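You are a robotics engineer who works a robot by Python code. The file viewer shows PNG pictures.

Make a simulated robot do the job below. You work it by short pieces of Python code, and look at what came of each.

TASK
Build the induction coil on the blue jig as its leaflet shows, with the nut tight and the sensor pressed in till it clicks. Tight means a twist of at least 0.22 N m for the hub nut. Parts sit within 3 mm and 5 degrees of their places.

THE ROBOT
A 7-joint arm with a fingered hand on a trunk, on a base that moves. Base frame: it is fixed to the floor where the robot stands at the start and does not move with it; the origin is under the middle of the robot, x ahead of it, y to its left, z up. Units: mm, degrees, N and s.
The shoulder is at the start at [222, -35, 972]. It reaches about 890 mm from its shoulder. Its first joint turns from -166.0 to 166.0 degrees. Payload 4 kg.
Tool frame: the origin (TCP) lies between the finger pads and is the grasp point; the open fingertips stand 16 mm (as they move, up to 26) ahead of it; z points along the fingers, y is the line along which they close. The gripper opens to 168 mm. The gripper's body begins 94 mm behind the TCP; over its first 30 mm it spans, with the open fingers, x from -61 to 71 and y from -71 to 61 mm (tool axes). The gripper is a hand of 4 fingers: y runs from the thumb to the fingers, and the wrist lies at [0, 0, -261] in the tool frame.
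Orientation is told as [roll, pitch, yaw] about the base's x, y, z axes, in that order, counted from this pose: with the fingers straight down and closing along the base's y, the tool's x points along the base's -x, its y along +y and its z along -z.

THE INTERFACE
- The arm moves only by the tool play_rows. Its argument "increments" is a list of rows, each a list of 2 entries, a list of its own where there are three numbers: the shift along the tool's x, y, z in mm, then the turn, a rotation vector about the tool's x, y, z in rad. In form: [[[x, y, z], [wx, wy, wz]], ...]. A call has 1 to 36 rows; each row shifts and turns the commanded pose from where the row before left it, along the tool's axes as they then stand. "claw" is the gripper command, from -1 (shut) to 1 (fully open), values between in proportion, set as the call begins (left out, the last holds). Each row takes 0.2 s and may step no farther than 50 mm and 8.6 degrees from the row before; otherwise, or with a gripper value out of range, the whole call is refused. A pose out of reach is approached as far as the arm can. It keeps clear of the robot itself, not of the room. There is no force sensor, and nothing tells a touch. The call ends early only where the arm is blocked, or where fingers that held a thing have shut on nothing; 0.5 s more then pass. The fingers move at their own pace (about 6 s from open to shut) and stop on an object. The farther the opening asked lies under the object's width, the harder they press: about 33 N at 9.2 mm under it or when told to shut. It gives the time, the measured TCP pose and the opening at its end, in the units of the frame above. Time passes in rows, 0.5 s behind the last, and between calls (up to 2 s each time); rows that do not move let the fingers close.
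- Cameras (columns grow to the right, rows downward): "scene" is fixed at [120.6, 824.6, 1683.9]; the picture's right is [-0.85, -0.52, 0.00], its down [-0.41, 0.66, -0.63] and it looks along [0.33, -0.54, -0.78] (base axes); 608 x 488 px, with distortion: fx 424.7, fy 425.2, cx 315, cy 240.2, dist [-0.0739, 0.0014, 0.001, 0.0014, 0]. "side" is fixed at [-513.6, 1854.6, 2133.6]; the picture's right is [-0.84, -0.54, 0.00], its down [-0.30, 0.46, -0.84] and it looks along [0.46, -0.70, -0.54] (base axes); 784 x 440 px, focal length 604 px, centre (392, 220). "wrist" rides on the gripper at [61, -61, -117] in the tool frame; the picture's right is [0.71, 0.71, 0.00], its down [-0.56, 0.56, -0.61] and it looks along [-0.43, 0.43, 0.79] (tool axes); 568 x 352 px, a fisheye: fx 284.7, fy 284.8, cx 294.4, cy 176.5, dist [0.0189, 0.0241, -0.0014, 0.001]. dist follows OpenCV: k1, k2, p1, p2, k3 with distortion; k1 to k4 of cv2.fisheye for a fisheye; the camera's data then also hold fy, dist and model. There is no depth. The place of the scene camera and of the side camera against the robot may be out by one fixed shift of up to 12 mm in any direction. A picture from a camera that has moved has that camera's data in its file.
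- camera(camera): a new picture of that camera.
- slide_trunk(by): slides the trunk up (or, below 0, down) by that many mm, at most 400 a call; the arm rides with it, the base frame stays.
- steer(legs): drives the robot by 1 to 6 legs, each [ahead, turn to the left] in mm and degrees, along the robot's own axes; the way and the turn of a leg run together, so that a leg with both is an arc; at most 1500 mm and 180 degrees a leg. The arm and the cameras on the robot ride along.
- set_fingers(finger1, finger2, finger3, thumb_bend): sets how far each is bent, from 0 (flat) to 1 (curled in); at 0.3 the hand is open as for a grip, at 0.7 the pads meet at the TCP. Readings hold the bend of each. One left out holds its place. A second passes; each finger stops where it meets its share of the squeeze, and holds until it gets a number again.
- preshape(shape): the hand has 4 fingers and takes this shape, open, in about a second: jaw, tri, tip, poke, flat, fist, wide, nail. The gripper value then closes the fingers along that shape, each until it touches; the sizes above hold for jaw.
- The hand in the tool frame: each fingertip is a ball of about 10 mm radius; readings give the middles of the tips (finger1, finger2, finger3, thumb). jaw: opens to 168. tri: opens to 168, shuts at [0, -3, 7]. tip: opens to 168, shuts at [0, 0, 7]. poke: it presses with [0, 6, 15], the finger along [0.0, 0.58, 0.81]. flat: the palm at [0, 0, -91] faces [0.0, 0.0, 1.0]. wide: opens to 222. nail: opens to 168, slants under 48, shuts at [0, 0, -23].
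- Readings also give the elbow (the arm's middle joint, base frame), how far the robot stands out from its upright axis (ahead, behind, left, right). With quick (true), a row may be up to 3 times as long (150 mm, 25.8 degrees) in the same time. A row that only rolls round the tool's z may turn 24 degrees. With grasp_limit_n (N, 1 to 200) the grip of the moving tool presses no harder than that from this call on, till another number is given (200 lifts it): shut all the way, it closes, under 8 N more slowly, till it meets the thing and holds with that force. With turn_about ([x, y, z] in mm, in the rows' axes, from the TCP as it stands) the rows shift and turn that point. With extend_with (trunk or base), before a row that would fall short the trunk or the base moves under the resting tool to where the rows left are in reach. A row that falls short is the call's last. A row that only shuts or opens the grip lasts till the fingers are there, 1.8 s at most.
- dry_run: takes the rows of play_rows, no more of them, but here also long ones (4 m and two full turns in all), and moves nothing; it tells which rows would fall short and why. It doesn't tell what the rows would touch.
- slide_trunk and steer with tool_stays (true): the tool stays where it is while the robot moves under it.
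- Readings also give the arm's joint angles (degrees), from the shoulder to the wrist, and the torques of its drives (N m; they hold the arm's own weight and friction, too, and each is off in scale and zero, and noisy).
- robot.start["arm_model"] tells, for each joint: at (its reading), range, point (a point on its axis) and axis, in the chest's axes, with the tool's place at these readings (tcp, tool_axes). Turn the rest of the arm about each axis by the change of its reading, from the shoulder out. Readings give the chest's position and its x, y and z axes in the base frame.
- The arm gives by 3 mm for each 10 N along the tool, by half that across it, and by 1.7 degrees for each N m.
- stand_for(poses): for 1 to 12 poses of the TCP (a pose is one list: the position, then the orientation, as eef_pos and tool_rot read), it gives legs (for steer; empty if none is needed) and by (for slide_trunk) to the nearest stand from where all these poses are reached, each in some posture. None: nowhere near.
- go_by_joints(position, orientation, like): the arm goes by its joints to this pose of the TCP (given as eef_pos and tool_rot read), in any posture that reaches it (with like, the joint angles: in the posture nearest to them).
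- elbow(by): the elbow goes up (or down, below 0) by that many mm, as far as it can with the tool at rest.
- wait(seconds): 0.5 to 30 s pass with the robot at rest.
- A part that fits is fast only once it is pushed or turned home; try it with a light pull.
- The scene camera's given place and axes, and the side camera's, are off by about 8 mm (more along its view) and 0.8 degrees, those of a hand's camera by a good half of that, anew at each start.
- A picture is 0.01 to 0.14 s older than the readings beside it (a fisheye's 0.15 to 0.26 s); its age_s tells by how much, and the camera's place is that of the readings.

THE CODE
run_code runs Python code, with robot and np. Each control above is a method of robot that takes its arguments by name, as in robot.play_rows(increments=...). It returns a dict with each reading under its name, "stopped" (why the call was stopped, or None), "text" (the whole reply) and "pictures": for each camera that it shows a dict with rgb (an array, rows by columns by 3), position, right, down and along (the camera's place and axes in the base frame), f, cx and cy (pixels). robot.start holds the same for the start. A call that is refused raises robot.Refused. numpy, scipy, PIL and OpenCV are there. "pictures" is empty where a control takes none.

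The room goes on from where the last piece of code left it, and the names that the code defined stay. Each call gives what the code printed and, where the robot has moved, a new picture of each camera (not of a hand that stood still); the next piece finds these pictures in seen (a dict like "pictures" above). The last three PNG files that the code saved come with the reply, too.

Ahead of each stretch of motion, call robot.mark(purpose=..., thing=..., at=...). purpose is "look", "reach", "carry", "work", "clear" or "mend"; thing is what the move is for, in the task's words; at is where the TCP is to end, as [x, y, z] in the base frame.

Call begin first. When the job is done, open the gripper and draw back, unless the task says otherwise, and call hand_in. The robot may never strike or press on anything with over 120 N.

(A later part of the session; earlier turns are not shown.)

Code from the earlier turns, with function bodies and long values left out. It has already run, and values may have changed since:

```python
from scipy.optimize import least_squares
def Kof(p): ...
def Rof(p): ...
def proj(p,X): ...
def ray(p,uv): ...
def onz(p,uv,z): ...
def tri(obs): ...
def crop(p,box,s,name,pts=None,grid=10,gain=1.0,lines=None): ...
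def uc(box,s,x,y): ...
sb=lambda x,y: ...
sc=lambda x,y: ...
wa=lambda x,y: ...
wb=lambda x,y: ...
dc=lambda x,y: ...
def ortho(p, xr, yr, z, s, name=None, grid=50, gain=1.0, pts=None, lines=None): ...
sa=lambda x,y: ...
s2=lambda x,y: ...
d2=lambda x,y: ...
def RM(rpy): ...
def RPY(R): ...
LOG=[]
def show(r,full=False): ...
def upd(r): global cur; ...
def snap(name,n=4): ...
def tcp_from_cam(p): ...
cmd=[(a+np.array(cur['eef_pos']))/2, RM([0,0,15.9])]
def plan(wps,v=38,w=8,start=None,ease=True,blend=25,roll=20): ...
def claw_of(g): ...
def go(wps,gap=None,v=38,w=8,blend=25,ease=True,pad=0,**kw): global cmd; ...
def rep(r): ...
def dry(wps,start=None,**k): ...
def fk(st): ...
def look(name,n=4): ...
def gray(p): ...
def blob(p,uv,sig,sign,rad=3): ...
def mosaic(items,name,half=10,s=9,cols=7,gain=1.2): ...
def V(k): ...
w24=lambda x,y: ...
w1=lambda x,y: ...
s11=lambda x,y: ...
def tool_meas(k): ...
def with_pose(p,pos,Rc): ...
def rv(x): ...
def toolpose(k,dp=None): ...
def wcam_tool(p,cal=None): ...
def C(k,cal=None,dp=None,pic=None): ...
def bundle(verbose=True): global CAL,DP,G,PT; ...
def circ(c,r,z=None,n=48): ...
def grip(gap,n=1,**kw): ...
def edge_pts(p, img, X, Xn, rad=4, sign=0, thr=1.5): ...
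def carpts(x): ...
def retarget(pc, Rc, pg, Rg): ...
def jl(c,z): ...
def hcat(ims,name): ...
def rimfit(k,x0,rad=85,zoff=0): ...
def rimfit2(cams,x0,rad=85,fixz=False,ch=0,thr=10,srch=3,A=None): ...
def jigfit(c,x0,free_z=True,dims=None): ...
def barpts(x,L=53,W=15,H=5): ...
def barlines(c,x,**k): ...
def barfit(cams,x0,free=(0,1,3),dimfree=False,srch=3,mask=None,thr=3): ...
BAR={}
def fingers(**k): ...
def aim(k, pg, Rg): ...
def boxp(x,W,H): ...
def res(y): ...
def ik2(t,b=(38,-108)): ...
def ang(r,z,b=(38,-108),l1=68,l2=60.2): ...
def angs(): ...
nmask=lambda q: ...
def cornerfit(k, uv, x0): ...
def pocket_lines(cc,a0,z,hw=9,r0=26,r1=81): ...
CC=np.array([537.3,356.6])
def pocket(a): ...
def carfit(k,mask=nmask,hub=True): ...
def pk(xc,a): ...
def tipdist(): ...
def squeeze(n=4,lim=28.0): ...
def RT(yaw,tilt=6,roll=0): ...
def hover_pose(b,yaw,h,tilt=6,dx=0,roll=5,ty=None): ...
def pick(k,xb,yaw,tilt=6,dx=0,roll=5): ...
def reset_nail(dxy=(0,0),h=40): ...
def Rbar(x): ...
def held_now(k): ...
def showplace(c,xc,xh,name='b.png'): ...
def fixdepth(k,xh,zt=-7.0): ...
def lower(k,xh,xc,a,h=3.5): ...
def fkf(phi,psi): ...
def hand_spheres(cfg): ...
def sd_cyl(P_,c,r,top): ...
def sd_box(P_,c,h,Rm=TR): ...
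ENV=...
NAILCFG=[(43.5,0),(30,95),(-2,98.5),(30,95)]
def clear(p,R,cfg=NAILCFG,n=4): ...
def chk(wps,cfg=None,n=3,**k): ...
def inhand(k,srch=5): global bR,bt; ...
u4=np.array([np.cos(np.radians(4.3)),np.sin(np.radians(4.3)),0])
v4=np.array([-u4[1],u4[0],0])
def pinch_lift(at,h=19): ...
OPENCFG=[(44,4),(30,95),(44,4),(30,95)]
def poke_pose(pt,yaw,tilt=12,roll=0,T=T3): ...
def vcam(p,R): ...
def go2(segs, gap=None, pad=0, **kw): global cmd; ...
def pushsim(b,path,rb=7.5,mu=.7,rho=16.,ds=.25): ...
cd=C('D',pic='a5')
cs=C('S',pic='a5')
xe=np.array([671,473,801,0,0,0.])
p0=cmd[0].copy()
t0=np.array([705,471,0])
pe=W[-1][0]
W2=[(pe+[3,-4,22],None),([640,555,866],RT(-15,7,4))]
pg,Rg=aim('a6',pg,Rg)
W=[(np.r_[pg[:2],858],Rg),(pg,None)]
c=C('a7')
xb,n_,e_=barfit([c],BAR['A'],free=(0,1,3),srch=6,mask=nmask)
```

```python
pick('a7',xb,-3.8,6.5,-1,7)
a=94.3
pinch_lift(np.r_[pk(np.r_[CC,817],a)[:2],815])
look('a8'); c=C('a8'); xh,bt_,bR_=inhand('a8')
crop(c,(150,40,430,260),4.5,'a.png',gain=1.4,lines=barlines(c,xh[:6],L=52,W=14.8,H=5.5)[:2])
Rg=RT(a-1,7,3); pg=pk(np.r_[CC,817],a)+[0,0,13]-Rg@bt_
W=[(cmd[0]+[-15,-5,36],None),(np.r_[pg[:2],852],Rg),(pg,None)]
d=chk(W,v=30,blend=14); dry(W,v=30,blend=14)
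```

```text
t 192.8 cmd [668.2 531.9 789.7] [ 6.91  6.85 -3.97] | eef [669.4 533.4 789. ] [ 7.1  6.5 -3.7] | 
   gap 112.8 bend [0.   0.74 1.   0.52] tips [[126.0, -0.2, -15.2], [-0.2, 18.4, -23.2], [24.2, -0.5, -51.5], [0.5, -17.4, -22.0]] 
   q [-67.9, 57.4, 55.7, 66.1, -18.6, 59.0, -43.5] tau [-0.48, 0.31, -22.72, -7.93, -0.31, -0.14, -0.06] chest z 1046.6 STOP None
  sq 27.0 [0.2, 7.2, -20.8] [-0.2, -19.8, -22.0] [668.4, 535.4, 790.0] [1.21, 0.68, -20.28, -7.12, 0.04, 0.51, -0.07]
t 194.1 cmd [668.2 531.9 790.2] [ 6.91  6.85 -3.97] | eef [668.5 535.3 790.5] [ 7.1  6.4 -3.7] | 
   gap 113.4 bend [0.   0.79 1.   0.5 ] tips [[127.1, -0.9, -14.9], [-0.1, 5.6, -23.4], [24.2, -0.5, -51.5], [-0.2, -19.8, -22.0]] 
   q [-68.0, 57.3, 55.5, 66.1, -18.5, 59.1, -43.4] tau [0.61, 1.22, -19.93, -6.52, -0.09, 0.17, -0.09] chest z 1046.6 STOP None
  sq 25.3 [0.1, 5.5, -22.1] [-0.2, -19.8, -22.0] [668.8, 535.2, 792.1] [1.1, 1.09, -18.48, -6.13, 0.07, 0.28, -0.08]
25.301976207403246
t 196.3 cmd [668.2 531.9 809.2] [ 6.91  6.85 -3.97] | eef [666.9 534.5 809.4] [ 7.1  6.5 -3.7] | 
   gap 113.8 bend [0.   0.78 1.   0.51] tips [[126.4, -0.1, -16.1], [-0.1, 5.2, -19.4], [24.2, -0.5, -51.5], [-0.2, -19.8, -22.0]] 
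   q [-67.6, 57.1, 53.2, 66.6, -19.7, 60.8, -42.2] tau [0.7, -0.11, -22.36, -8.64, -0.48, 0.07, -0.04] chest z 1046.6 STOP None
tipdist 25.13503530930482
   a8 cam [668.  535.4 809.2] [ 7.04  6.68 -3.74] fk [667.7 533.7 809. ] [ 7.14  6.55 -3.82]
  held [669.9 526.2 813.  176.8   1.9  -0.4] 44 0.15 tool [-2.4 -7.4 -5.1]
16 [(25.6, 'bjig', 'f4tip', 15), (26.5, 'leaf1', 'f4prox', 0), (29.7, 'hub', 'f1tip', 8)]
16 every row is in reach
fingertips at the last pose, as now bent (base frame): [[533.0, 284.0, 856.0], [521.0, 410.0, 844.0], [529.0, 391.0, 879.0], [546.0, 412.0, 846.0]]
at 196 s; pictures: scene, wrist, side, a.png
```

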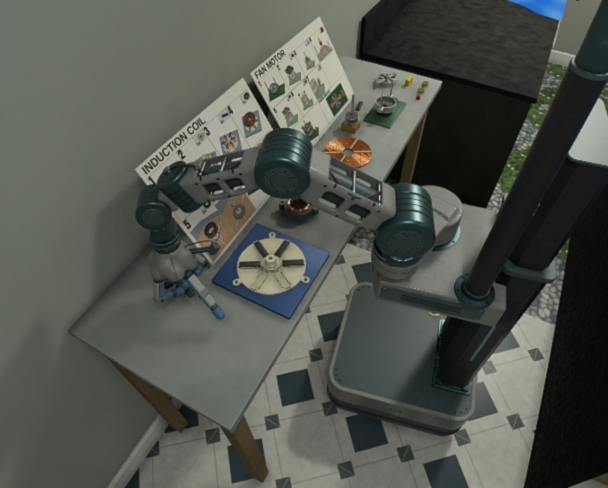

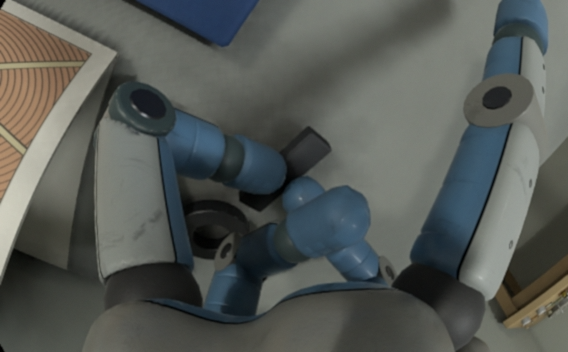

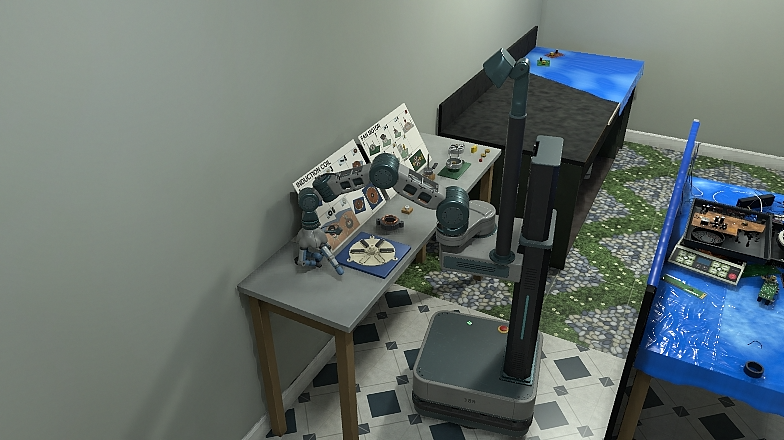

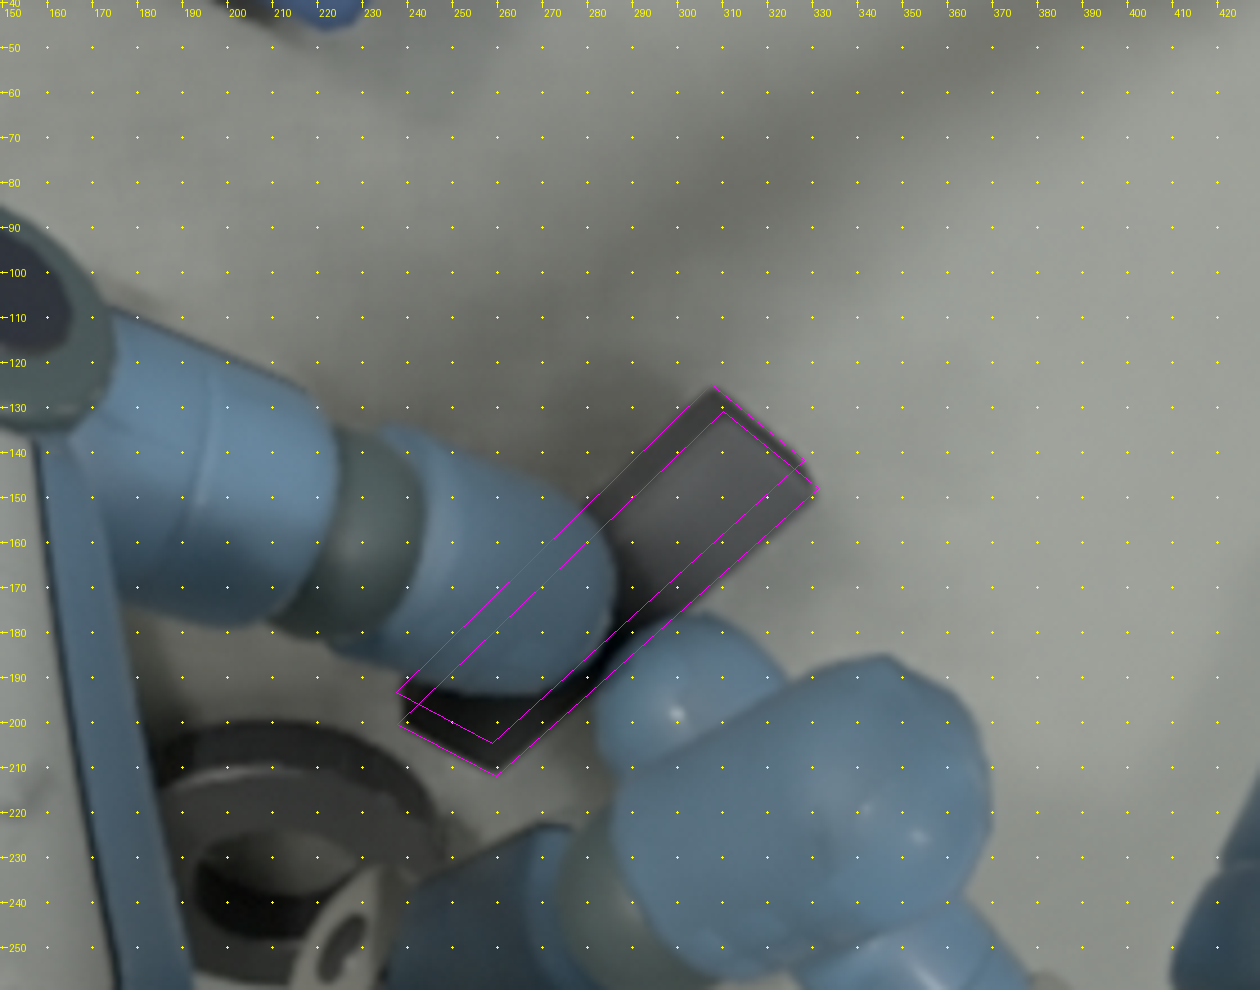

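```python
bt,bR=bt_,bR_
go(W,v=30,blend=14,pad=1)
look('a9'); c=C('a9'); xc=carfit('a9'); xh2,n_,e_=barfit([c],held_now('a9'),free=(0,1,2,3),srch=3,mask=nmask); print(xh2.round(1),n_,e_,tipdist())
showplace(c,xc,xh2)
```

```text
t 200.1 cmd [525.9 406.1 825.6] [ 3.   7.  93.3] | eef [525.6 408.7 824.7] [ 3.   7.1 93.2] | 
   gap 113.8 bend [0.   0.78 1.   0.51] tips [[126.4, -0.1, -16.1], [-0.1, 5.2, -19.4], [24.2, -0.5, -51.5], [-0.2, -19.8, -22.0]] 
   q [-94.2, 79.7, 30.9, 102.4, 8.0, 52.3, -158.7] tau [-0.11, 0.16, -17.03, -7.4, 0.15, -0.02, -0.05] chest z 1046.6 STOP None
   a9 cam [524.9 407.2 824.7] [ 3.02  7.2  93.17] fk [524.8 408.  825. ] [ 2.97  7.04 93.18]
   carrier [535.48 356.47 816.05] 31 24 0.15
[532.3 411.3 829.2 -87.    5.9  -1.   52.   14.8   5.5] 40 0.1886754715024782 25.13503530930482
at 200 s; pictures: scene, wrist, side, b.png
```

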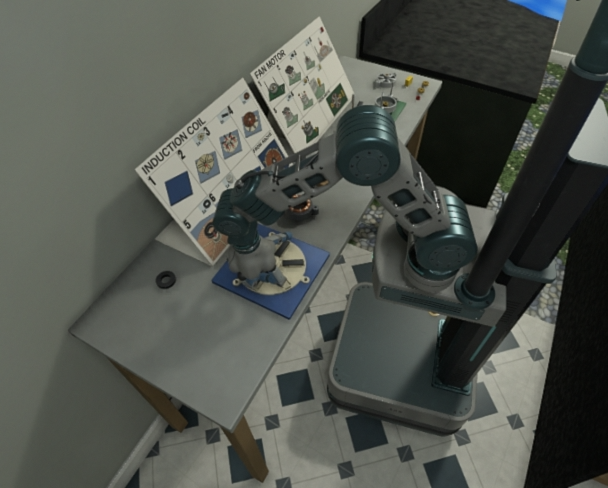

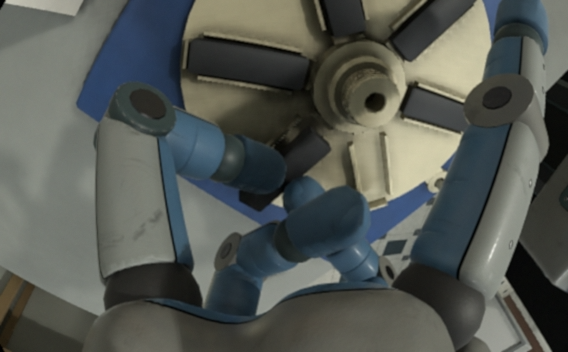

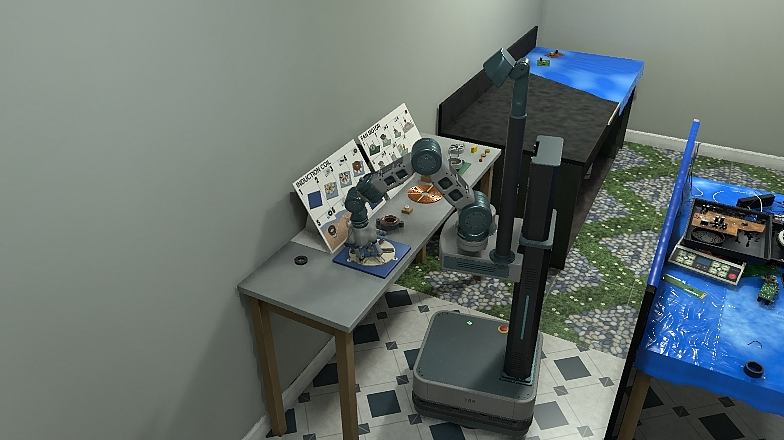

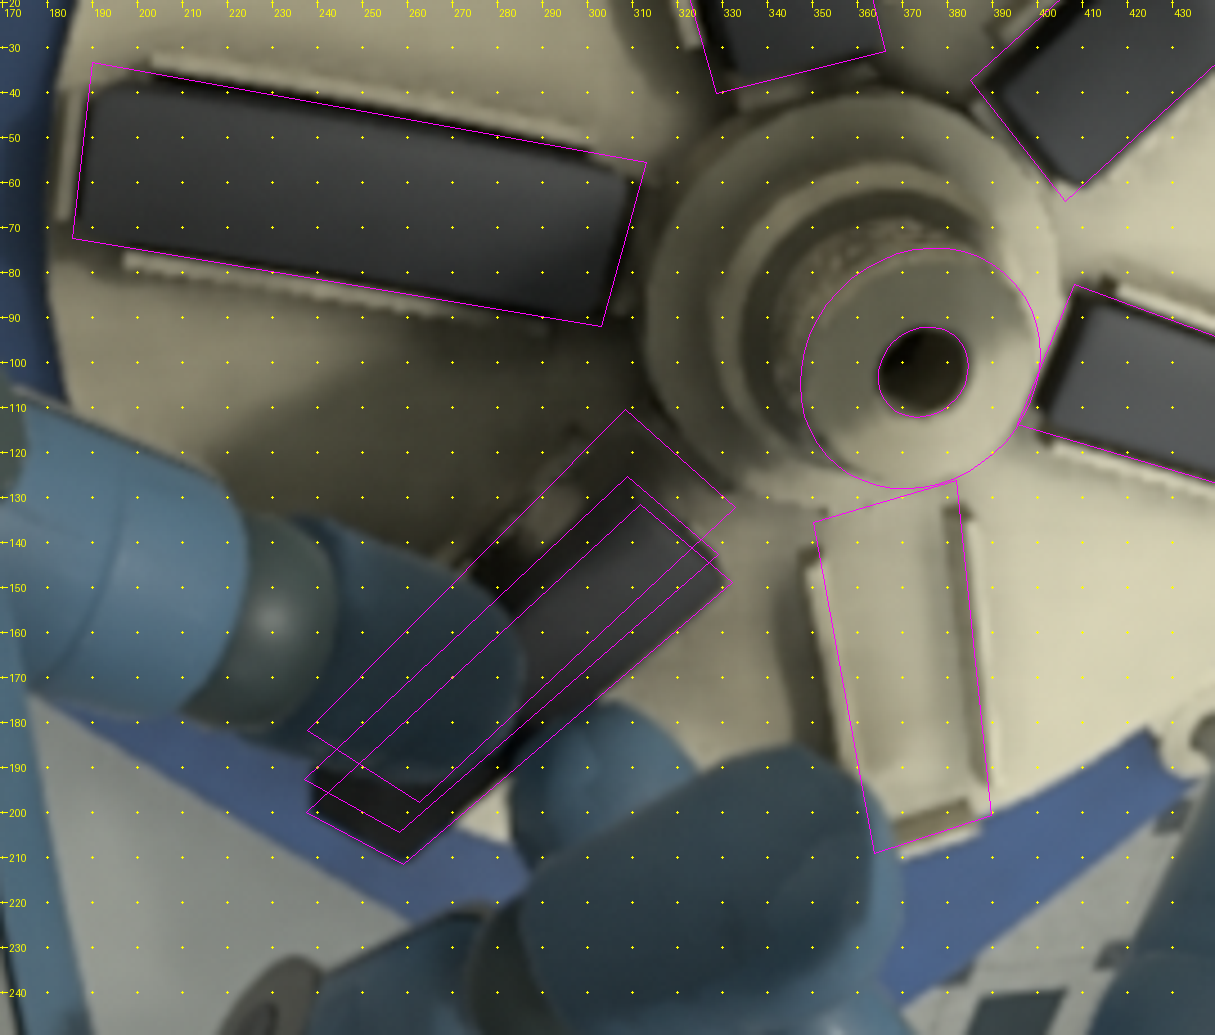

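```python
lower('a9',xh2,xc,a,h=4.3)
look('a10'); c=C('a10'); xc=carfit('a10'); xh3,n_,e_=barfit([c],held_now('a10'),free=(0,1,2,3),srch=3,mask=nmask); print(xh3.round(1),n_,e_,tipdist())
x,b=fixdepth('a10',xh3); print(x.round(1),pk(xc,a).round(1))
showplace(c,xc,xh3)
cs=C('S',pic='a2'); cd=C('D',pic='a2')
hcat([crop(cs,(320,55,430,145),7,None,gain=1.2),crop(cd,(405,130,495,200),8,None,gain=1.2)],'a.png')
ortho(cs,(480,900),(-700,-180),801,2.4,'c.png',gain=1.3)
```

```text
in hand [-1.2 -8.2 -7. ] corr [ -1.8  -1.2 -10.9] 1.3
t 201.5 cmd [524.1 404.9 814.8] [ 3.    7.   94.56] | eef [524.1 408.1 814. ] [ 2.9  7.1 94.4] | 
   gap 113.8 bend [0.   0.78 1.   0.51] tips [[126.4, -0.1, -16.1], [-0.1, 5.2, -19.4], [24.2, -0.5, -51.5], [-0.6, -19.5, -20.5]] 
   q [-94.3, 79.8, 31.9, 103.4, 7.9, 50.2, -159.6] tau [0.42, -0.18, -16.62, -7.19, 0.18, 0.14, -0.11] chest z 1046.6 STOP None
   a10 cam [523.6 406.  813.9] [ 2.94  7.13 94.4 ] fk [523.1 406.2 814.1] [ 2.94  7.08 94.33]
   carrier [535.32 356.91 816.09] 35 24 0.23
[535.  407.1 824.8 -84.4   6.   -1.   52.   14.8   5.5] 39 0.37703967154279516 24.729536995261356
[532.7 408.7 820.4 -84.4   6.   -1. ] [531.3 409.9 816.1]
at 202 s; pictures: scene, wrist, side, b.png, a.png, c.png
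```

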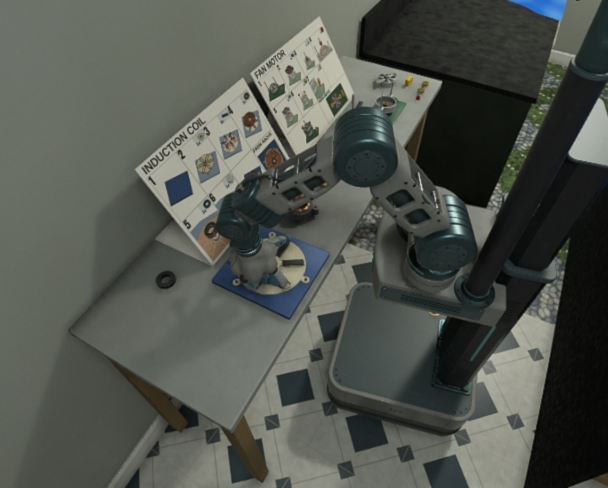

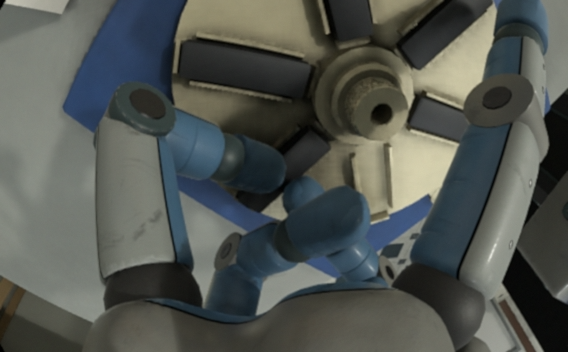

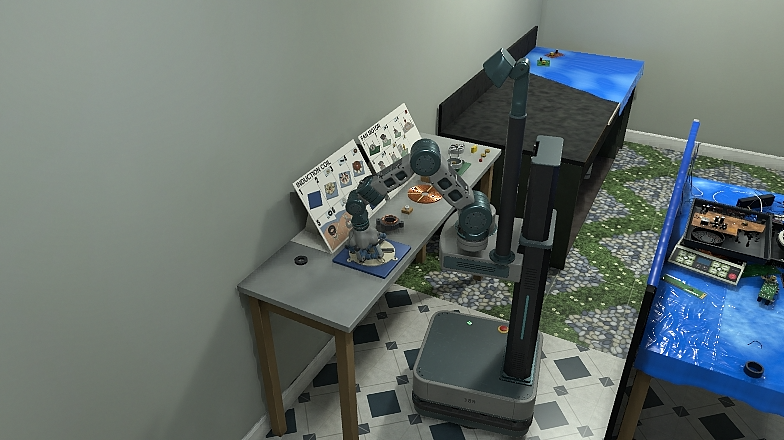

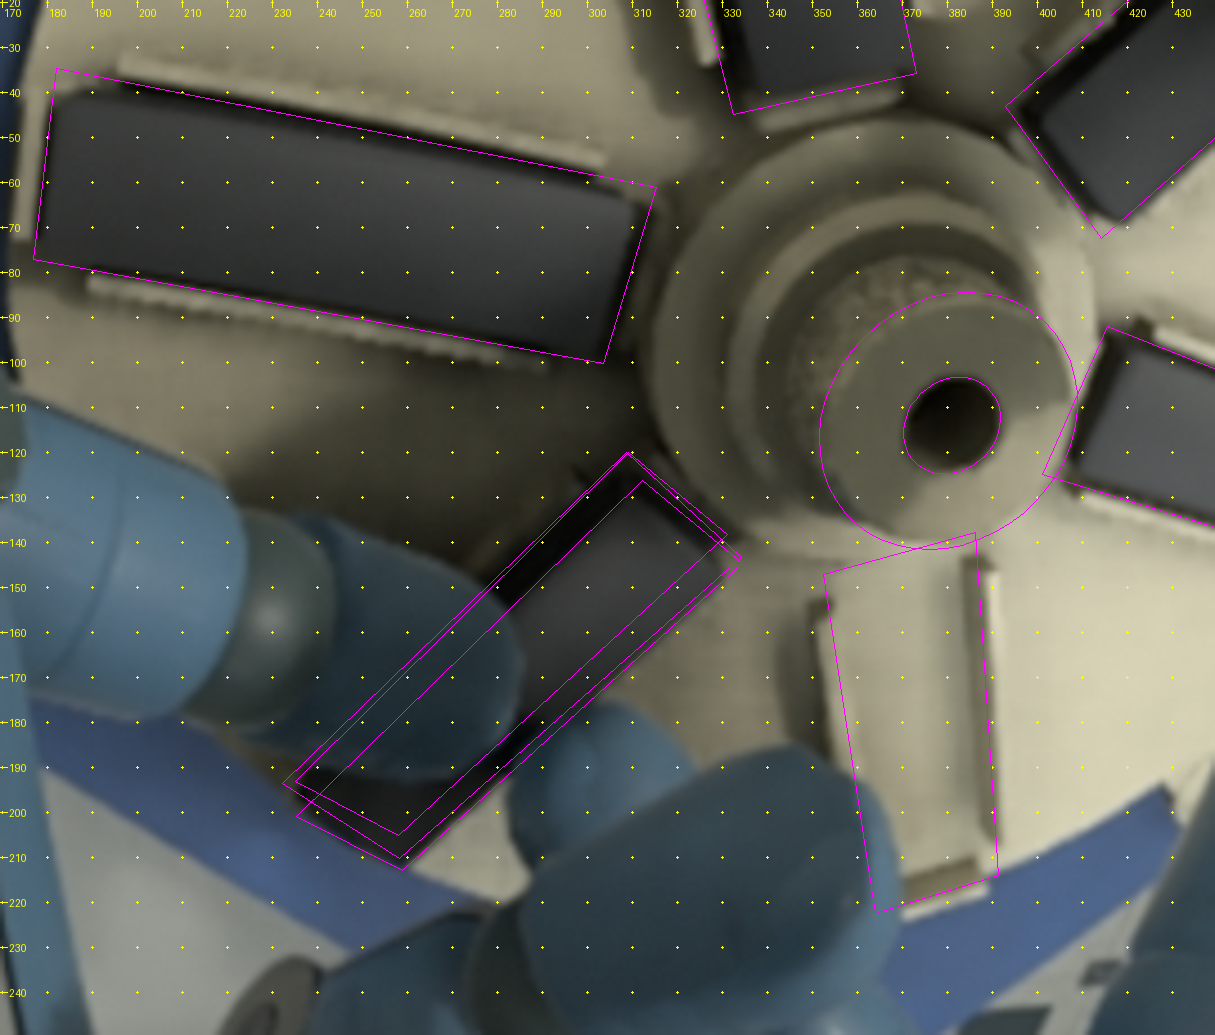

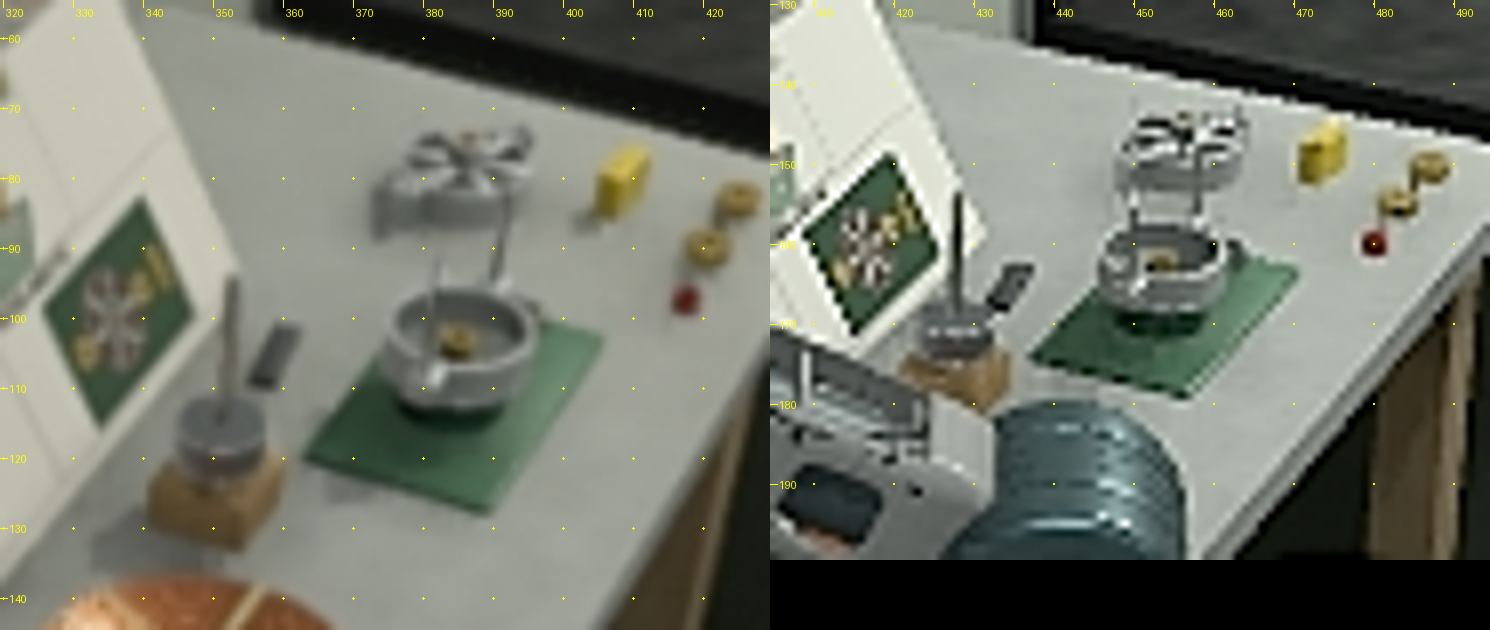

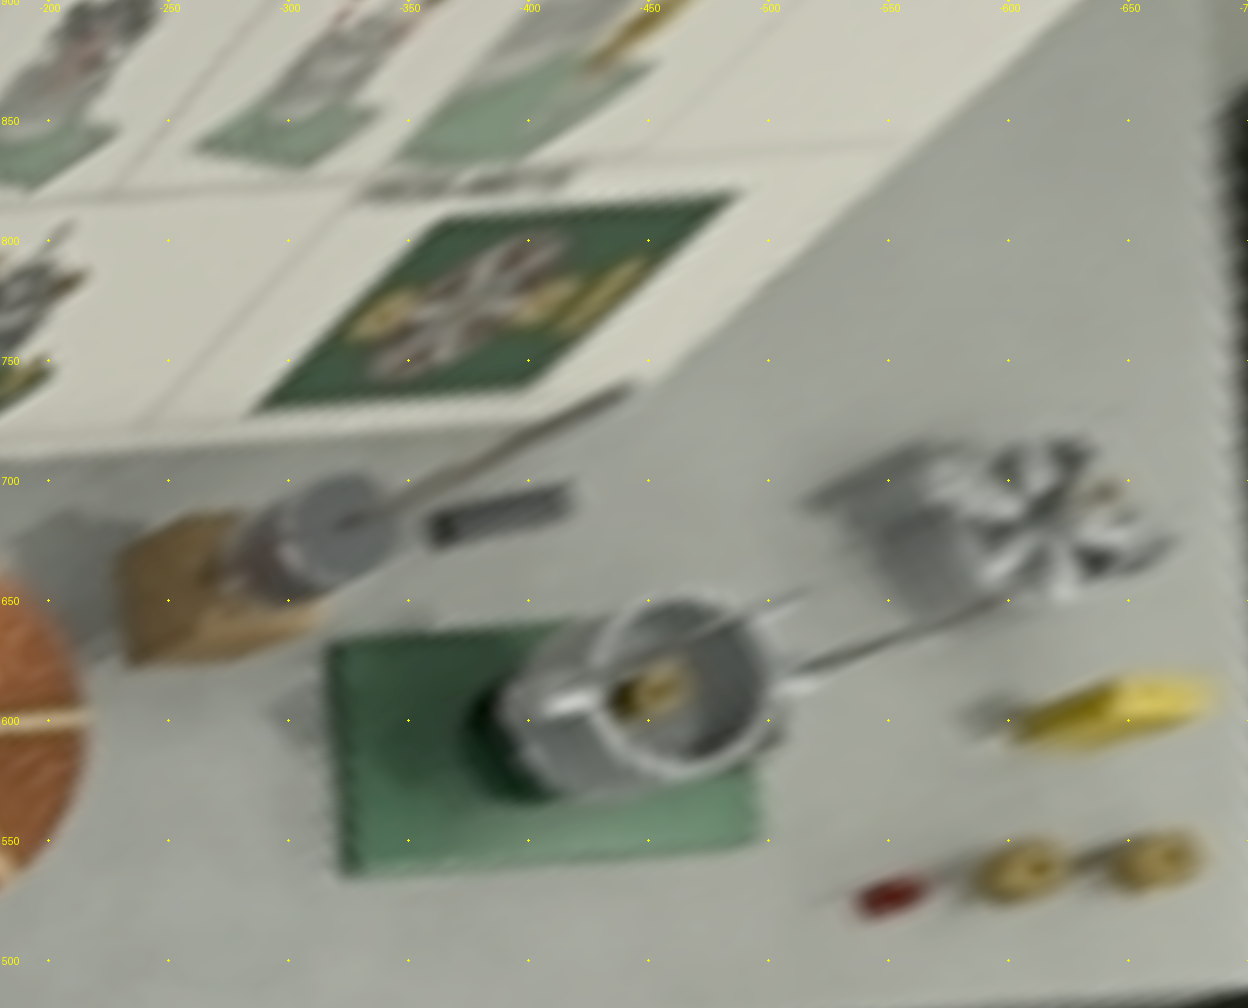

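```python
print('shaft',tri([(cs,(352.8,94.3)),(cd,(428,153.5))]),'rod',tri([(cs,(392.3,82.5)),(cd,(458.3,147.5))]))
print('leaf corner',onz(cs,(353.7,94.5),803),onz(cd,(431.6,159),803))
xF=barfit([cs,cd],BAR['F'],srch=2); print(xF)
sl=np.array([np.cos(np.radians(60)),0,np.sin(np.radians(60))]); RL=np.c_[u4*sl[0]+[0,0,sl[2]],v4,-u4*sl[2]+[0,0,sl[0]]]
L0=np.array([726,-385,801.])+v4*170
ENV['leaf2']=lambda P_:sd_box(P_,L0+RL[:,0]*152-RL[:,2]*0,np.array([152,218,3]),RL)
ENV['rblock']=lambda P_:sd_box(P_,np.array([648,-255,814]),np.array([27,27,13]))
ENV['rotor']=lambda P_:np.minimum(sd_cyl(P_,[648,-255],23,852),sd_cyl(P_,[648,-255],5,920))
ENV['cap']=lambda P_:np.minimum(sd_cyl(P_,[672,-570],42,832),sd_cyl(P_,[692,-525],10,830))
GJ=np.array([533.3,-323,807])+49*u4-78*v4
ENV['gjig']=lambda P_:sd_box(P_,GJ,np.array([49,78,6]))
for pos in ([684,-385],[680,-385],[684,-370],[684,-400],[690,-420],[700,-450]):
    out=[]
    for yaw in range(-240,30,5):
        best=max((clear(*hover_pose(np.r_[pos,801],yaw,0,t,0,7),n=1)[0]+(t,) for t in (6,9,12)))
        if best[0]>-3: out.append((yaw,)+best)
    print(pos); [print('    ',o) for o in out]
```

```text
shaft (array([ 639.56549039, -239.76243153,  939.30688415]), [[0.1, -0.1], [-0.1, 0.0]]) rod (array([ 588.67390364, -433.57408534,  900.59991514]), [[0.1, -0.1], [-0.1, 0.1]])
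leaf corner [ 732.97339358 -438.67166598  803.        ] [ 728.36885981 -438.48571943  803.        ]
(array([ 683.47627221, -384.56555646,  801.        ,  102.50775412,    0.        ,    0.        ,   52.        ,   14.8       ,    5.5       ]), np.int64(112), np.float64(0.09098175408292242))
[684, -385]
     (-40, -1.5, 'leaf2', 'f2prox', 6)
[680, -385]
     (-45, -1.4, 'leaf2', 'f2prox', 6)
     (-40, 2.0, 'leaf2', 'f2prox', 6)
[684, -370]
     (-40, -2.4, 'leaf2', 'f2prox', 6)
     (-35, 1.4, 'leaf2', 'f2prox', 6)
     (-30, 1.5, 'rods', 'cam', 6)
[684, -400]
     (-210, -1.5, 'leaf2', 'cam', 12)
[690, -420]
     (-205, -2.2, 'leaf2', 'cam', 12)
     (-200, 0.4, 'leaf2', 'f1prox', 12)
     (20, -2.8, 'leaf2', 'f3prox', 9)
     (25, -1.9, 'leaf2', 'f3prox', 9)
[700, -450]
     (-195, -1.0, 'leaf2', 'cam', 12)
     (-190, 2.9, 'cap', 'f2dist', 12)
     (-185, 1.2, 'cap', 'f2dist', 9)
     (-180, 1.4, 'cap', 'f2dist', 6)
     (-175, -1.9, 'leaf2', 'f1prox', 12)
     (-100, -0.0, 'leaf2', 'f1tip', 12)
     (-95, 1.6, 'gjig', 'f4dist', 6)
     (-90, 1.4, 'gjig', 'f4dist', 6)
     (-85, 1.4, 'gjig', 'f4dist', 6)
     (-80, 1.6, 'gjig', 'f4dist', 9)
     (10, -1.8, 'leaf2', 'f3prox', 9)
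at 202 s; pictures: none, as the robot has not moved
```

```python
ENV['rotor']=lambda P_:np.minimum(sd_cyl(P_,[646,-251],24,856),sd_cyl(P_,[645,-249],7,940))
ENV['rods']=lambda P_:np.minimum(sd_cyl(P_,[584.5,-344],4,912),sd_cyl(P_,[591.5,-438],4,912))
keys=['leaf2','rblock','rotor','cap','gjig','housing','rods']
def clr(p,R,cfg=NAILCFG,n=4):
    S,lab=HS.setdefault(str(cfg),hand_spheres(cfg)) if str(cfg) not in HS else HS[str(cfg)]; P_=S[:,:3]@R.T+p; out=[]
    for k in keys: d=ENV[k](P_)-S[:,3]; i=d.argmin(); out.append((round(float(d[i]),1),k,lab[i]))
    return sorted(out)[:n]
HS={}
res=[]
for x in range(660,705,4):
    for y in range(-420,-320,6):
        best=None
        for yaw in list(range(-70,10,3))+list(range(-230,-170,3)):
            for t in (6,8,10):
                p,R=hover_pose([x,y,801],yaw,0,t,0,7); o=clr(p,R)
                if best is None or o[0][0]>best[0]: best=(o[0][0],x,y,yaw,t,round(float(np.hypot(*((p-261*R[:,2])[:2]-[245,93])))),o)
        res.append(best)
for r_ in sorted(res,reverse=True)[:14]: print(r_)
```

```text
(8.5, 672, -336, -19, 8, 647, [(8.5, 'gjig', 'f4prox'), (8.5, 'rblock', 'f2dist'), (9.2, 'leaf2', 'f3prox'), (13.0, 'housing', 'f4prox')])
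(8.5, 672, -342, -19, 10, 659, [(8.5, 'gjig', 'f4prox'), (8.6, 'leaf2', 'f3prox'), (10.3, 'housing', 'f1prox'), (11.7, 'rods', 'f1prox')])
(8.0, 676, -348, -22, 6, 650, [(8.0, 'gjig', 'f4prox'), (8.3, 'leaf2', 'f3prox'), (8.7, 'housing', 'f1prox'), (11.4, 'rods', 'cam')])
(7.9, 676, -342, -22, 6, 646, [(7.9, 'leaf2', 'f3prox'), (8.2, 'gjig', 'f4prox'), (13.7, 'housing', 'f1prox'), (16.5, 'rblock', 'f2dist')])
(7.5, 676, -336, -22, 6, 642, [(7.5, 'leaf2', 'f3prox'), (8.5, 'gjig', 'f4prox'), (12.5, 'housing', 'f4prox'), (13.2, 'rblock', 'f2dist')])
(7.1, 676, -330, -22, 6, 637, [(7.1, 'leaf2', 'f3prox'), (8.8, 'gjig', 'f4prox'), (9.9, 'rods', 'cam'), (10.2, 'rblock', 'f2dist')])
(7.0, 672, -330, -22, 10, 650, [(7.0, 'gjig', 'f4prox'), (8.3, 'rblock', 'f2dist'), (8.5, 'leaf2', 'f3prox'), (8.9, 'housing', 'f4prox')])
(6.5, 680, -348, -28, 6, 651, [(6.5, 'gjig', 'f4prox'), (6.5, 'leaf2', 'f3prox'), (12.1, 'housing', 'f4prox'), (18.6, 'rods', 'cam')])
(6.5, 668, -336, -19, 10, 651, [(6.5, 'gjig', 'f4prox'), (6.5, 'rblock', 'f2dist'), (9.8, 'housing', 'f4prox'), (11.6, 'leaf2', 'f3prox')])
(6.4, 676, -354, -25, 10, 669, [(6.4, 'gjig', 'f4prox'), (7.4, 'leaf2', 'f3prox'), (7.7, 'rods', 'cam'), (9.8, 'housing', 'f1dist')])
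(6.3, 680, -354, -28, 6, 656, [(6.3, 'gjig', 'f4prox'), (6.9, 'leaf2', 'f3prox'), (14.3, 'rods', 'cam'), (14.4, 'housing', 'f4prox')])
(6.3, 672, -348, -22, 10, 663, [(6.3, 'gjig', 'f4prox'), (9.2, 'housing', 'f1prox'), (9.5, 'rods', 'cam'), (9.7, 'leaf2', 'f3prox')])
(6.3, 668, -342, -19, 10, 656, [(6.3, 'gjig', 'f4prox'), (8.8, 'housing', 'f1prox'), (9.8, 'rblock', 'f2dist'), (10.0, 'rods', 'f1prox')])
(6.2, 680, -360, -28, 8, 668, [(6.2, 'leaf2', 'f3prox'), (6.3, 'gjig', 'f4prox'), (7.1, 'rods', 'cam'), (10.8, 'housing', 'f1dist')])
at 202 s; pictures: none, as the robot has not moved
```

```python
def ikf(r,z):
    s=least_squares(lambda a:fkf(*a)[1]-[r,z],[20,50]); return tuple(s.x.round(1))
JAW=[ikf(24,6.5)]*4; print(JAW)
def cage(b,off=-135,h=1.0): return np.array([b[0],b[1],801+10.3+6.5+h]),RM([0,0,b[2]+off])
for off in (-135,-45):
  for b in ([683.5,-384.6,102.5],[681,-372,112],[680,-360,125],[679,-352,138],[678,-347,148],[677,-345,155]):
    print(off,b,clr(*cage(b,off),JAW))
for L in LOG:
    t=np.array(L['fingertips'])
    if abs(t[0,0])<45 and abs(t[2,0])<45 and t[2,2]>-5: print(L['time_s'],L['finger_gap'],t.round(1).tolist())
```

```text
[(np.float64(17.3), np.float64(51.8)), (np.float64(17.3), np.float64(51.8)), (np.float64(17.3), np.float64(51.8)), (np.float64(17.3), np.float64(51.8))]
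-135 [683.5, -384.6, 102.5] [(10.5, 'housing', 'f1prox'), (10.7, 'leaf2', 'f3prox'), (14.1, 'gjig', 'f1dist'), (20.3, 'rods', 'cam')]
-135 [681, -372, 112] [(7.7, 'leaf2', 'f3prox'), (8.3, 'housing', 'f1prox'), (10.2, 'gjig', 'f1dist'), (18.6, 'rods', 'cam')]
-135 [680, -360, 125] [(3.7, 'leaf2', 'f3prox'), (5.2, 'housing', 'f1prox'), (8.0, 'gjig', 'f1dist'), (15.7, 'rods', 'cam')]
-135 [679, -352, 138] [(1.2, 'housing', 'f1prox'), (2.5, 'leaf2', 'f3prox'), (6.9, 'gjig', 'f1dist'), (15.9, 'rotor', 'f2prox')]
-135 [678, -347, 148] [(-0.9, 'housing', 'f1prox'), (3.6, 'leaf2', 'f3prox'), (6.7, 'gjig', 'f1dist'), (7.4, 'rotor', 'f2prox')]
-135 [677, -345, 155] [(-2.1, 'housing', 'f1prox'), (4.8, 'rotor', 'f2prox'), (5.6, 'leaf2', 'f3prox'), (6.7, 'gjig', 'f1dist')]
-45 [683.5, -384.6, 102.5] [(10.5, 'housing', 'f2prox'), (10.7, 'leaf2', 'f4prox'), (14.1, 'gjig', 'f2dist'), (33.8, 'rods', 'f2prox')]
-45 [681, -372, 112] [(7.7, 'leaf2', 'f4prox'), (8.3, 'housing', 'f2prox'), (10.2, 'gjig', 'f2dist'), (26.2, 'rods', 'f2prox')]
-45 [680, -360, 125] [(3.7, 'leaf2', 'f4prox'), (5.2, 'housing', 'f2prox'), (8.0, 'gjig', 'f2dist'), (21.6, 'rods', 'f2prox')]
-45 [679, -352, 138] [(1.2, 'housing', 'f2prox'), (2.5, 'leaf2', 'f4prox'), (6.9, 'gjig', 'f2dist'), (15.9, 'rotor', 'f3prox')]
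-45 [678, -347, 148] [(-0.9, 'housing', 'f2prox'), (3.6, 'leaf2', 'f4prox'), (6.7, 'gjig', 'f2dist'), (7.4, 'rotor', 'f3prox')]
-45 [677, -345, 155] [(-2.1, 'housing', 'f2prox'), (4.8, 'rotor', 'f3prox'), (5.6, 'leaf2', 'f4prox'), (6.7, 'gjig', 'f2dist')]
8.1 60.2 [[38.6, 0.0, 6.5], [-0.2, 39.4, 5.3], [-39.2, -0.4, 5.5], [0.0, -39.3, 6.7]]
9.7 43.6 [[30.4, 0.2, 7.1], [-0.3, 30.6, 6.6], [-30.7, 0.2, 6.3], [0.3, -30.7, 6.4]]
11.4 19.8 [[22.1, -0.1, 6.9], [0.0, 19.7, 5.8], [-16.8, -0.2, 5.9], [0.6, -18.0, 6.2]]
14.5 19.7 [[19.3, 0.1, 6.0], [0.0, 17.9, 5.8], [-16.3, 0.0, 6.1], [0.0, -17.0, 6.0]]
16.2 20.4 [[19.3, 0.1, 6.0], [0.0, 17.9, 5.8], [-17.0, 0.2, 6.2], [0.5, -16.1, 5.0]]
17.5 20.3 [[19.3, 0.1, 6.0], [0.0, 17.9, 5.8], [-16.5, -0.4, 6.0], [0.5, -16.1, 5.0]]
18.7 52.9 [[35.3, 0.1, 6.2], [0.0, 34.7, 5.5], [-35.1, -0.1, 6.0], [0.2, -35.5, 5.5]]
20.0 52.7 [[35.3, 0.1, 6.2], [0.0, 34.7, 5.5], [-33.5, -0.6, 6.5], [0.2, -35.5, 5.5]]
63.1 94.4 [[-8.4, -0.8, -9.6], [0.2, 52.6, 11.5], [-40.9, 0.0, 7.3], [-0.1, -109.2, -2.0]]
64.2 92.3 [[-8.4, -0.8, -9.6], [0.4, 59.9, 9.0], [-40.9, 0.0, 7.3], [0.1, -107.2, 0.3]]
65.1 107.0 [[-8.4, -0.8, -9.6], [0.4, 59.9, 9.0], [-40.9, 0.0, 7.3], [-0.4, -121.8, -10.9]]
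66.4 58.8 [[-23.8, 0.5, -35.3], [0.4, 59.9, 9.0], [-40.9, 0.0, 7.3], [0.1, -55.2, 8.2]]
73.4 22.0 [[5.4, 0.7, 8.4], [-0.4, 18.8, -23.8], [-7.4, 0.2, 6.6], [-0.5, -18.7, -23.1]]
74.4 22.0 [[5.4, 0.7, 8.4], [-0.4, 18.8, -23.8], [-7.4, 0.2, 6.6], [-0.5, -18.7, -23.1]]
at 202 s; pictures: none, as the robot has not moved
```

```python
tips=[(700,-362),(655,-380),(657,-416),(669,-360),(692,-421),(684,-380),(668,-390),(695,-370)]
res=[]
for yaw in range(-130,20,5):
    for t in (12,16,20,24,28,32):
        for ro in (-10,-5,0,5,10):
            o=[];wd=[]
            for q in tips:
                p,R=poke_pose(np.r_[q,812],yaw,t,ro); o.append(clr(p,R,OPENCFG,n=3)); wd.append(round(float(np.hypot(*((p-261*R[:,2])[:2]-[245,93])))))
            m=[min([e for e in oo if e[2] not in('f3tip','f3dist') or e[1]!='gjig']) for oo in o]
            if max(wd)<690: res.append((min(m)[0],yaw,t,ro,max(wd),[e[0] for e in m],min(m)))
for r_ in sorted(res,reverse=True)[:25]: print(r_)
```

```text
(-4.9, -90, 32, 5, 688, [-3.1, 12.2, -4.9, -4.1, 7.6, 11.9, 13.8, 1.7], (-4.9, 'rods', 'f4prox'))
(-5.1, -80, 32, 10, 682, [5.4, 13.0, -5.1, 3.1, -1.6, 11.1, 4.5, 11.7], (-5.1, 'rods', 'f4prox'))
(-5.4, -10, 20, -10, 629, [0.5, 4.0, -4.2, 6.4, -5.4, -4.5, 4.5, -0.9], (-5.4, 'rods', 'f2dist'))
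(-5.6, -15, 24, 0, 672, [-4.2, 8.2, -5.6, 11.4, -3.6, -4.7, 0.7, 1.3], (-5.6, 'rods', 'f2prox'))
(-5.8, -10, 16, 0, 643, [-4.6, 1.8, -2.5, -0.4, -5.8, -4.6, -4.6, -4.6], (-5.8, 'rods', 'f2dist'))
(-6.0, -10, 20, 0, 657, [2.2, 4.7, -6.0, 5.5, -1.5, -5.6, 3.3, -2.5], (-6.0, 'rods', 'f2prox'))
(-6.0, -15, 24, -5, 659, [-4.1, 9.7, -4.8, 10.4, -6.0, -3.7, 1.6, 0.6], (-6.0, 'rods', 'f4dist'))
(-6.1, -10, 20, -5, 643, [1.4, 6.0, -6.1, 5.6, -3.6, -5.1, 4.7, -1.6], (-6.1, 'rods', 'f2prox'))
(-6.1, -10, 16, 5, 657, [-6.1, 0.5, -1.8, -1.2, -6.1, -6.1, -6.1, -6.1], (-6.1, 'housing', 'f4tip'))
(-6.3, -90, 32, 10, 674, [-0.1, 11.5, -6.3, -5.2, 13.8, 16.1, 11.7, 7.4], (-6.3, 'rods', 'f4prox'))
(-6.4, -10, 20, 5, 671, [1.9, 3.5, -4.9, 4.3, 0.4, -6.4, 1.9, -3.5], (-6.4, 'rods', 'f2tip'))
(-6.4, -70, 28, 10, 673, [4.1, 10.7, -4.8, -6.4, -5.5, 5.3, -2.5, 5.1], (-6.4, 'rotor', 'f2tip'))
(-6.7, -65, 28, 10, 676, [7.5, 9.8, -6.7, -5.7, 0.6, -3.6, -2.8, 8.8], (-6.7, 'rods', 'f4dist'))
(-7.0, -70, 28, 5, 681, [4.6, 10.1, -6.7, -7.0, -2.6, 6.1, -2.5, 5.2], (-7.0, 'rotor', 'f2tip'))
(-7.0, -95, 32, 10, 669, [-4.3, 12.7, 1.8, -7.0, 8.4, 12.7, 17.8, 2.5], (-7.0, 'rotor', 'f4dist'))
(-7.1, -75, 32, 10, 687, [6.9, 10.3, -7.1, 2.3, -5.0, 10.3, -1.3, 12.4], (-7.1, 'rods', 'f4dist'))
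(-7.2, -85, 28, 0, 687, [-5.7, 5.2, -7.2, -7.1, 5.1, 9.3, 3.4, -0.8], (-7.2, 'rods', 'f4prox'))
(-7.3, -20, 24, 5, 682, [-6.7, 6.9, -6.2, 10.8, -4.4, 3.1, -0.1, -7.3], (-7.3, 'rods', 'f4tip'))
(-7.5, -20, 24, 0, 671, [-6.1, 8.7, -3.9, 10.0, -5.4, 3.8, 0.7, -7.5], (-7.5, 'rods', 'f4tip'))
(-7.5, -80, 28, 10, 665, [0.4, 11.9, -7.5, 0.3, -5.1, 3.8, 3.0, 6.8], (-7.5, 'rods', 'f4prox'))
(-7.6, -15, 20, -5, 643, [-7.6, 5.2, -6.5, 7.0, -5.6, -1.8, 4.7, -0.6], (-7.6, 'rods', 'f4tip'))
(-7.7, -10, 20, 10, 685, [0.3, 2.2, -4.6, 2.5, 0.3, -7.7, 0.3, -4.6], (-7.7, 'rods', 'f2tip'))
(-7.7, -10, 16, 10, 672, [-7.7, -0.8, -1.2, -3.1, -7.7, -7.7, -7.7, -7.7], (-7.7, 'housing', 'f4tip'))
(-7.7, -10, 16, -5, 629, [-3.2, 2.2, -3.0, -0.5, -7.7, -4.5, -3.2, -4.1], (-7.7, 'rods', 'f2dist'))
(-7.7, -15, 16, 10, 666, [-7.7, -0.7, -5.0, -0.9, -7.7, -7.7, -7.4, -7.7], (-7.7, 'housing', 'f4tip'))
at 202 s; pictures: none, as the robot has not moved
```

```python
W=[(cmd[0]+[0,0,14],None),(cmd[0]+[0,-4,52],None),(cmd[0]+[8,-45,92],RT(78,5,2))]
robot.mark(purpose='clear',thing='ferrite bar',at=W[-1][0].round(1).tolist())
go(W,gap=17,v=24,blend=10,grasp_limit_n=45)
look('a11'); c=C('a11'); crop(c,(100,0,480,250),3.4,'a.png',gain=1.3,grid=20)
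cs=C('S',pic='a11'); crop(cs,(228,226,314,300),12,'b.png',gain=1.2)
```

```text
t 203.2 cmd [532.1 359.9 906.8] [ 2.  5. 78.] | eef [530.4 359.3 906.8] [ 1.8  4.8 78. ] | 
   gap 17.1 bend [0.04 0.73 0.06 0.51] tips [[123.8, 0.8, -12.8], [0.0, 18.1, -22.7], [-123.2, 0.7, -11.2], [0.0, -17.7, -23.1]] 
   q [-93.5, 87.7, 17.6, 103.9, 6.5, 62.5, -151.9] tau [0.8, -0.5, -14.35, -8.91, 0.15, 0.12, -0.14] chest z 1046.5 STOP None
   a11 cam [531.5 360.7 907.4] [ 1.73  4.77 78.  ] fk [529.8 360.2 907.3] [ 1.78  4.79 78.  ]
at 203 s; pictures: scene, wrist, side, a.png, b.png
```

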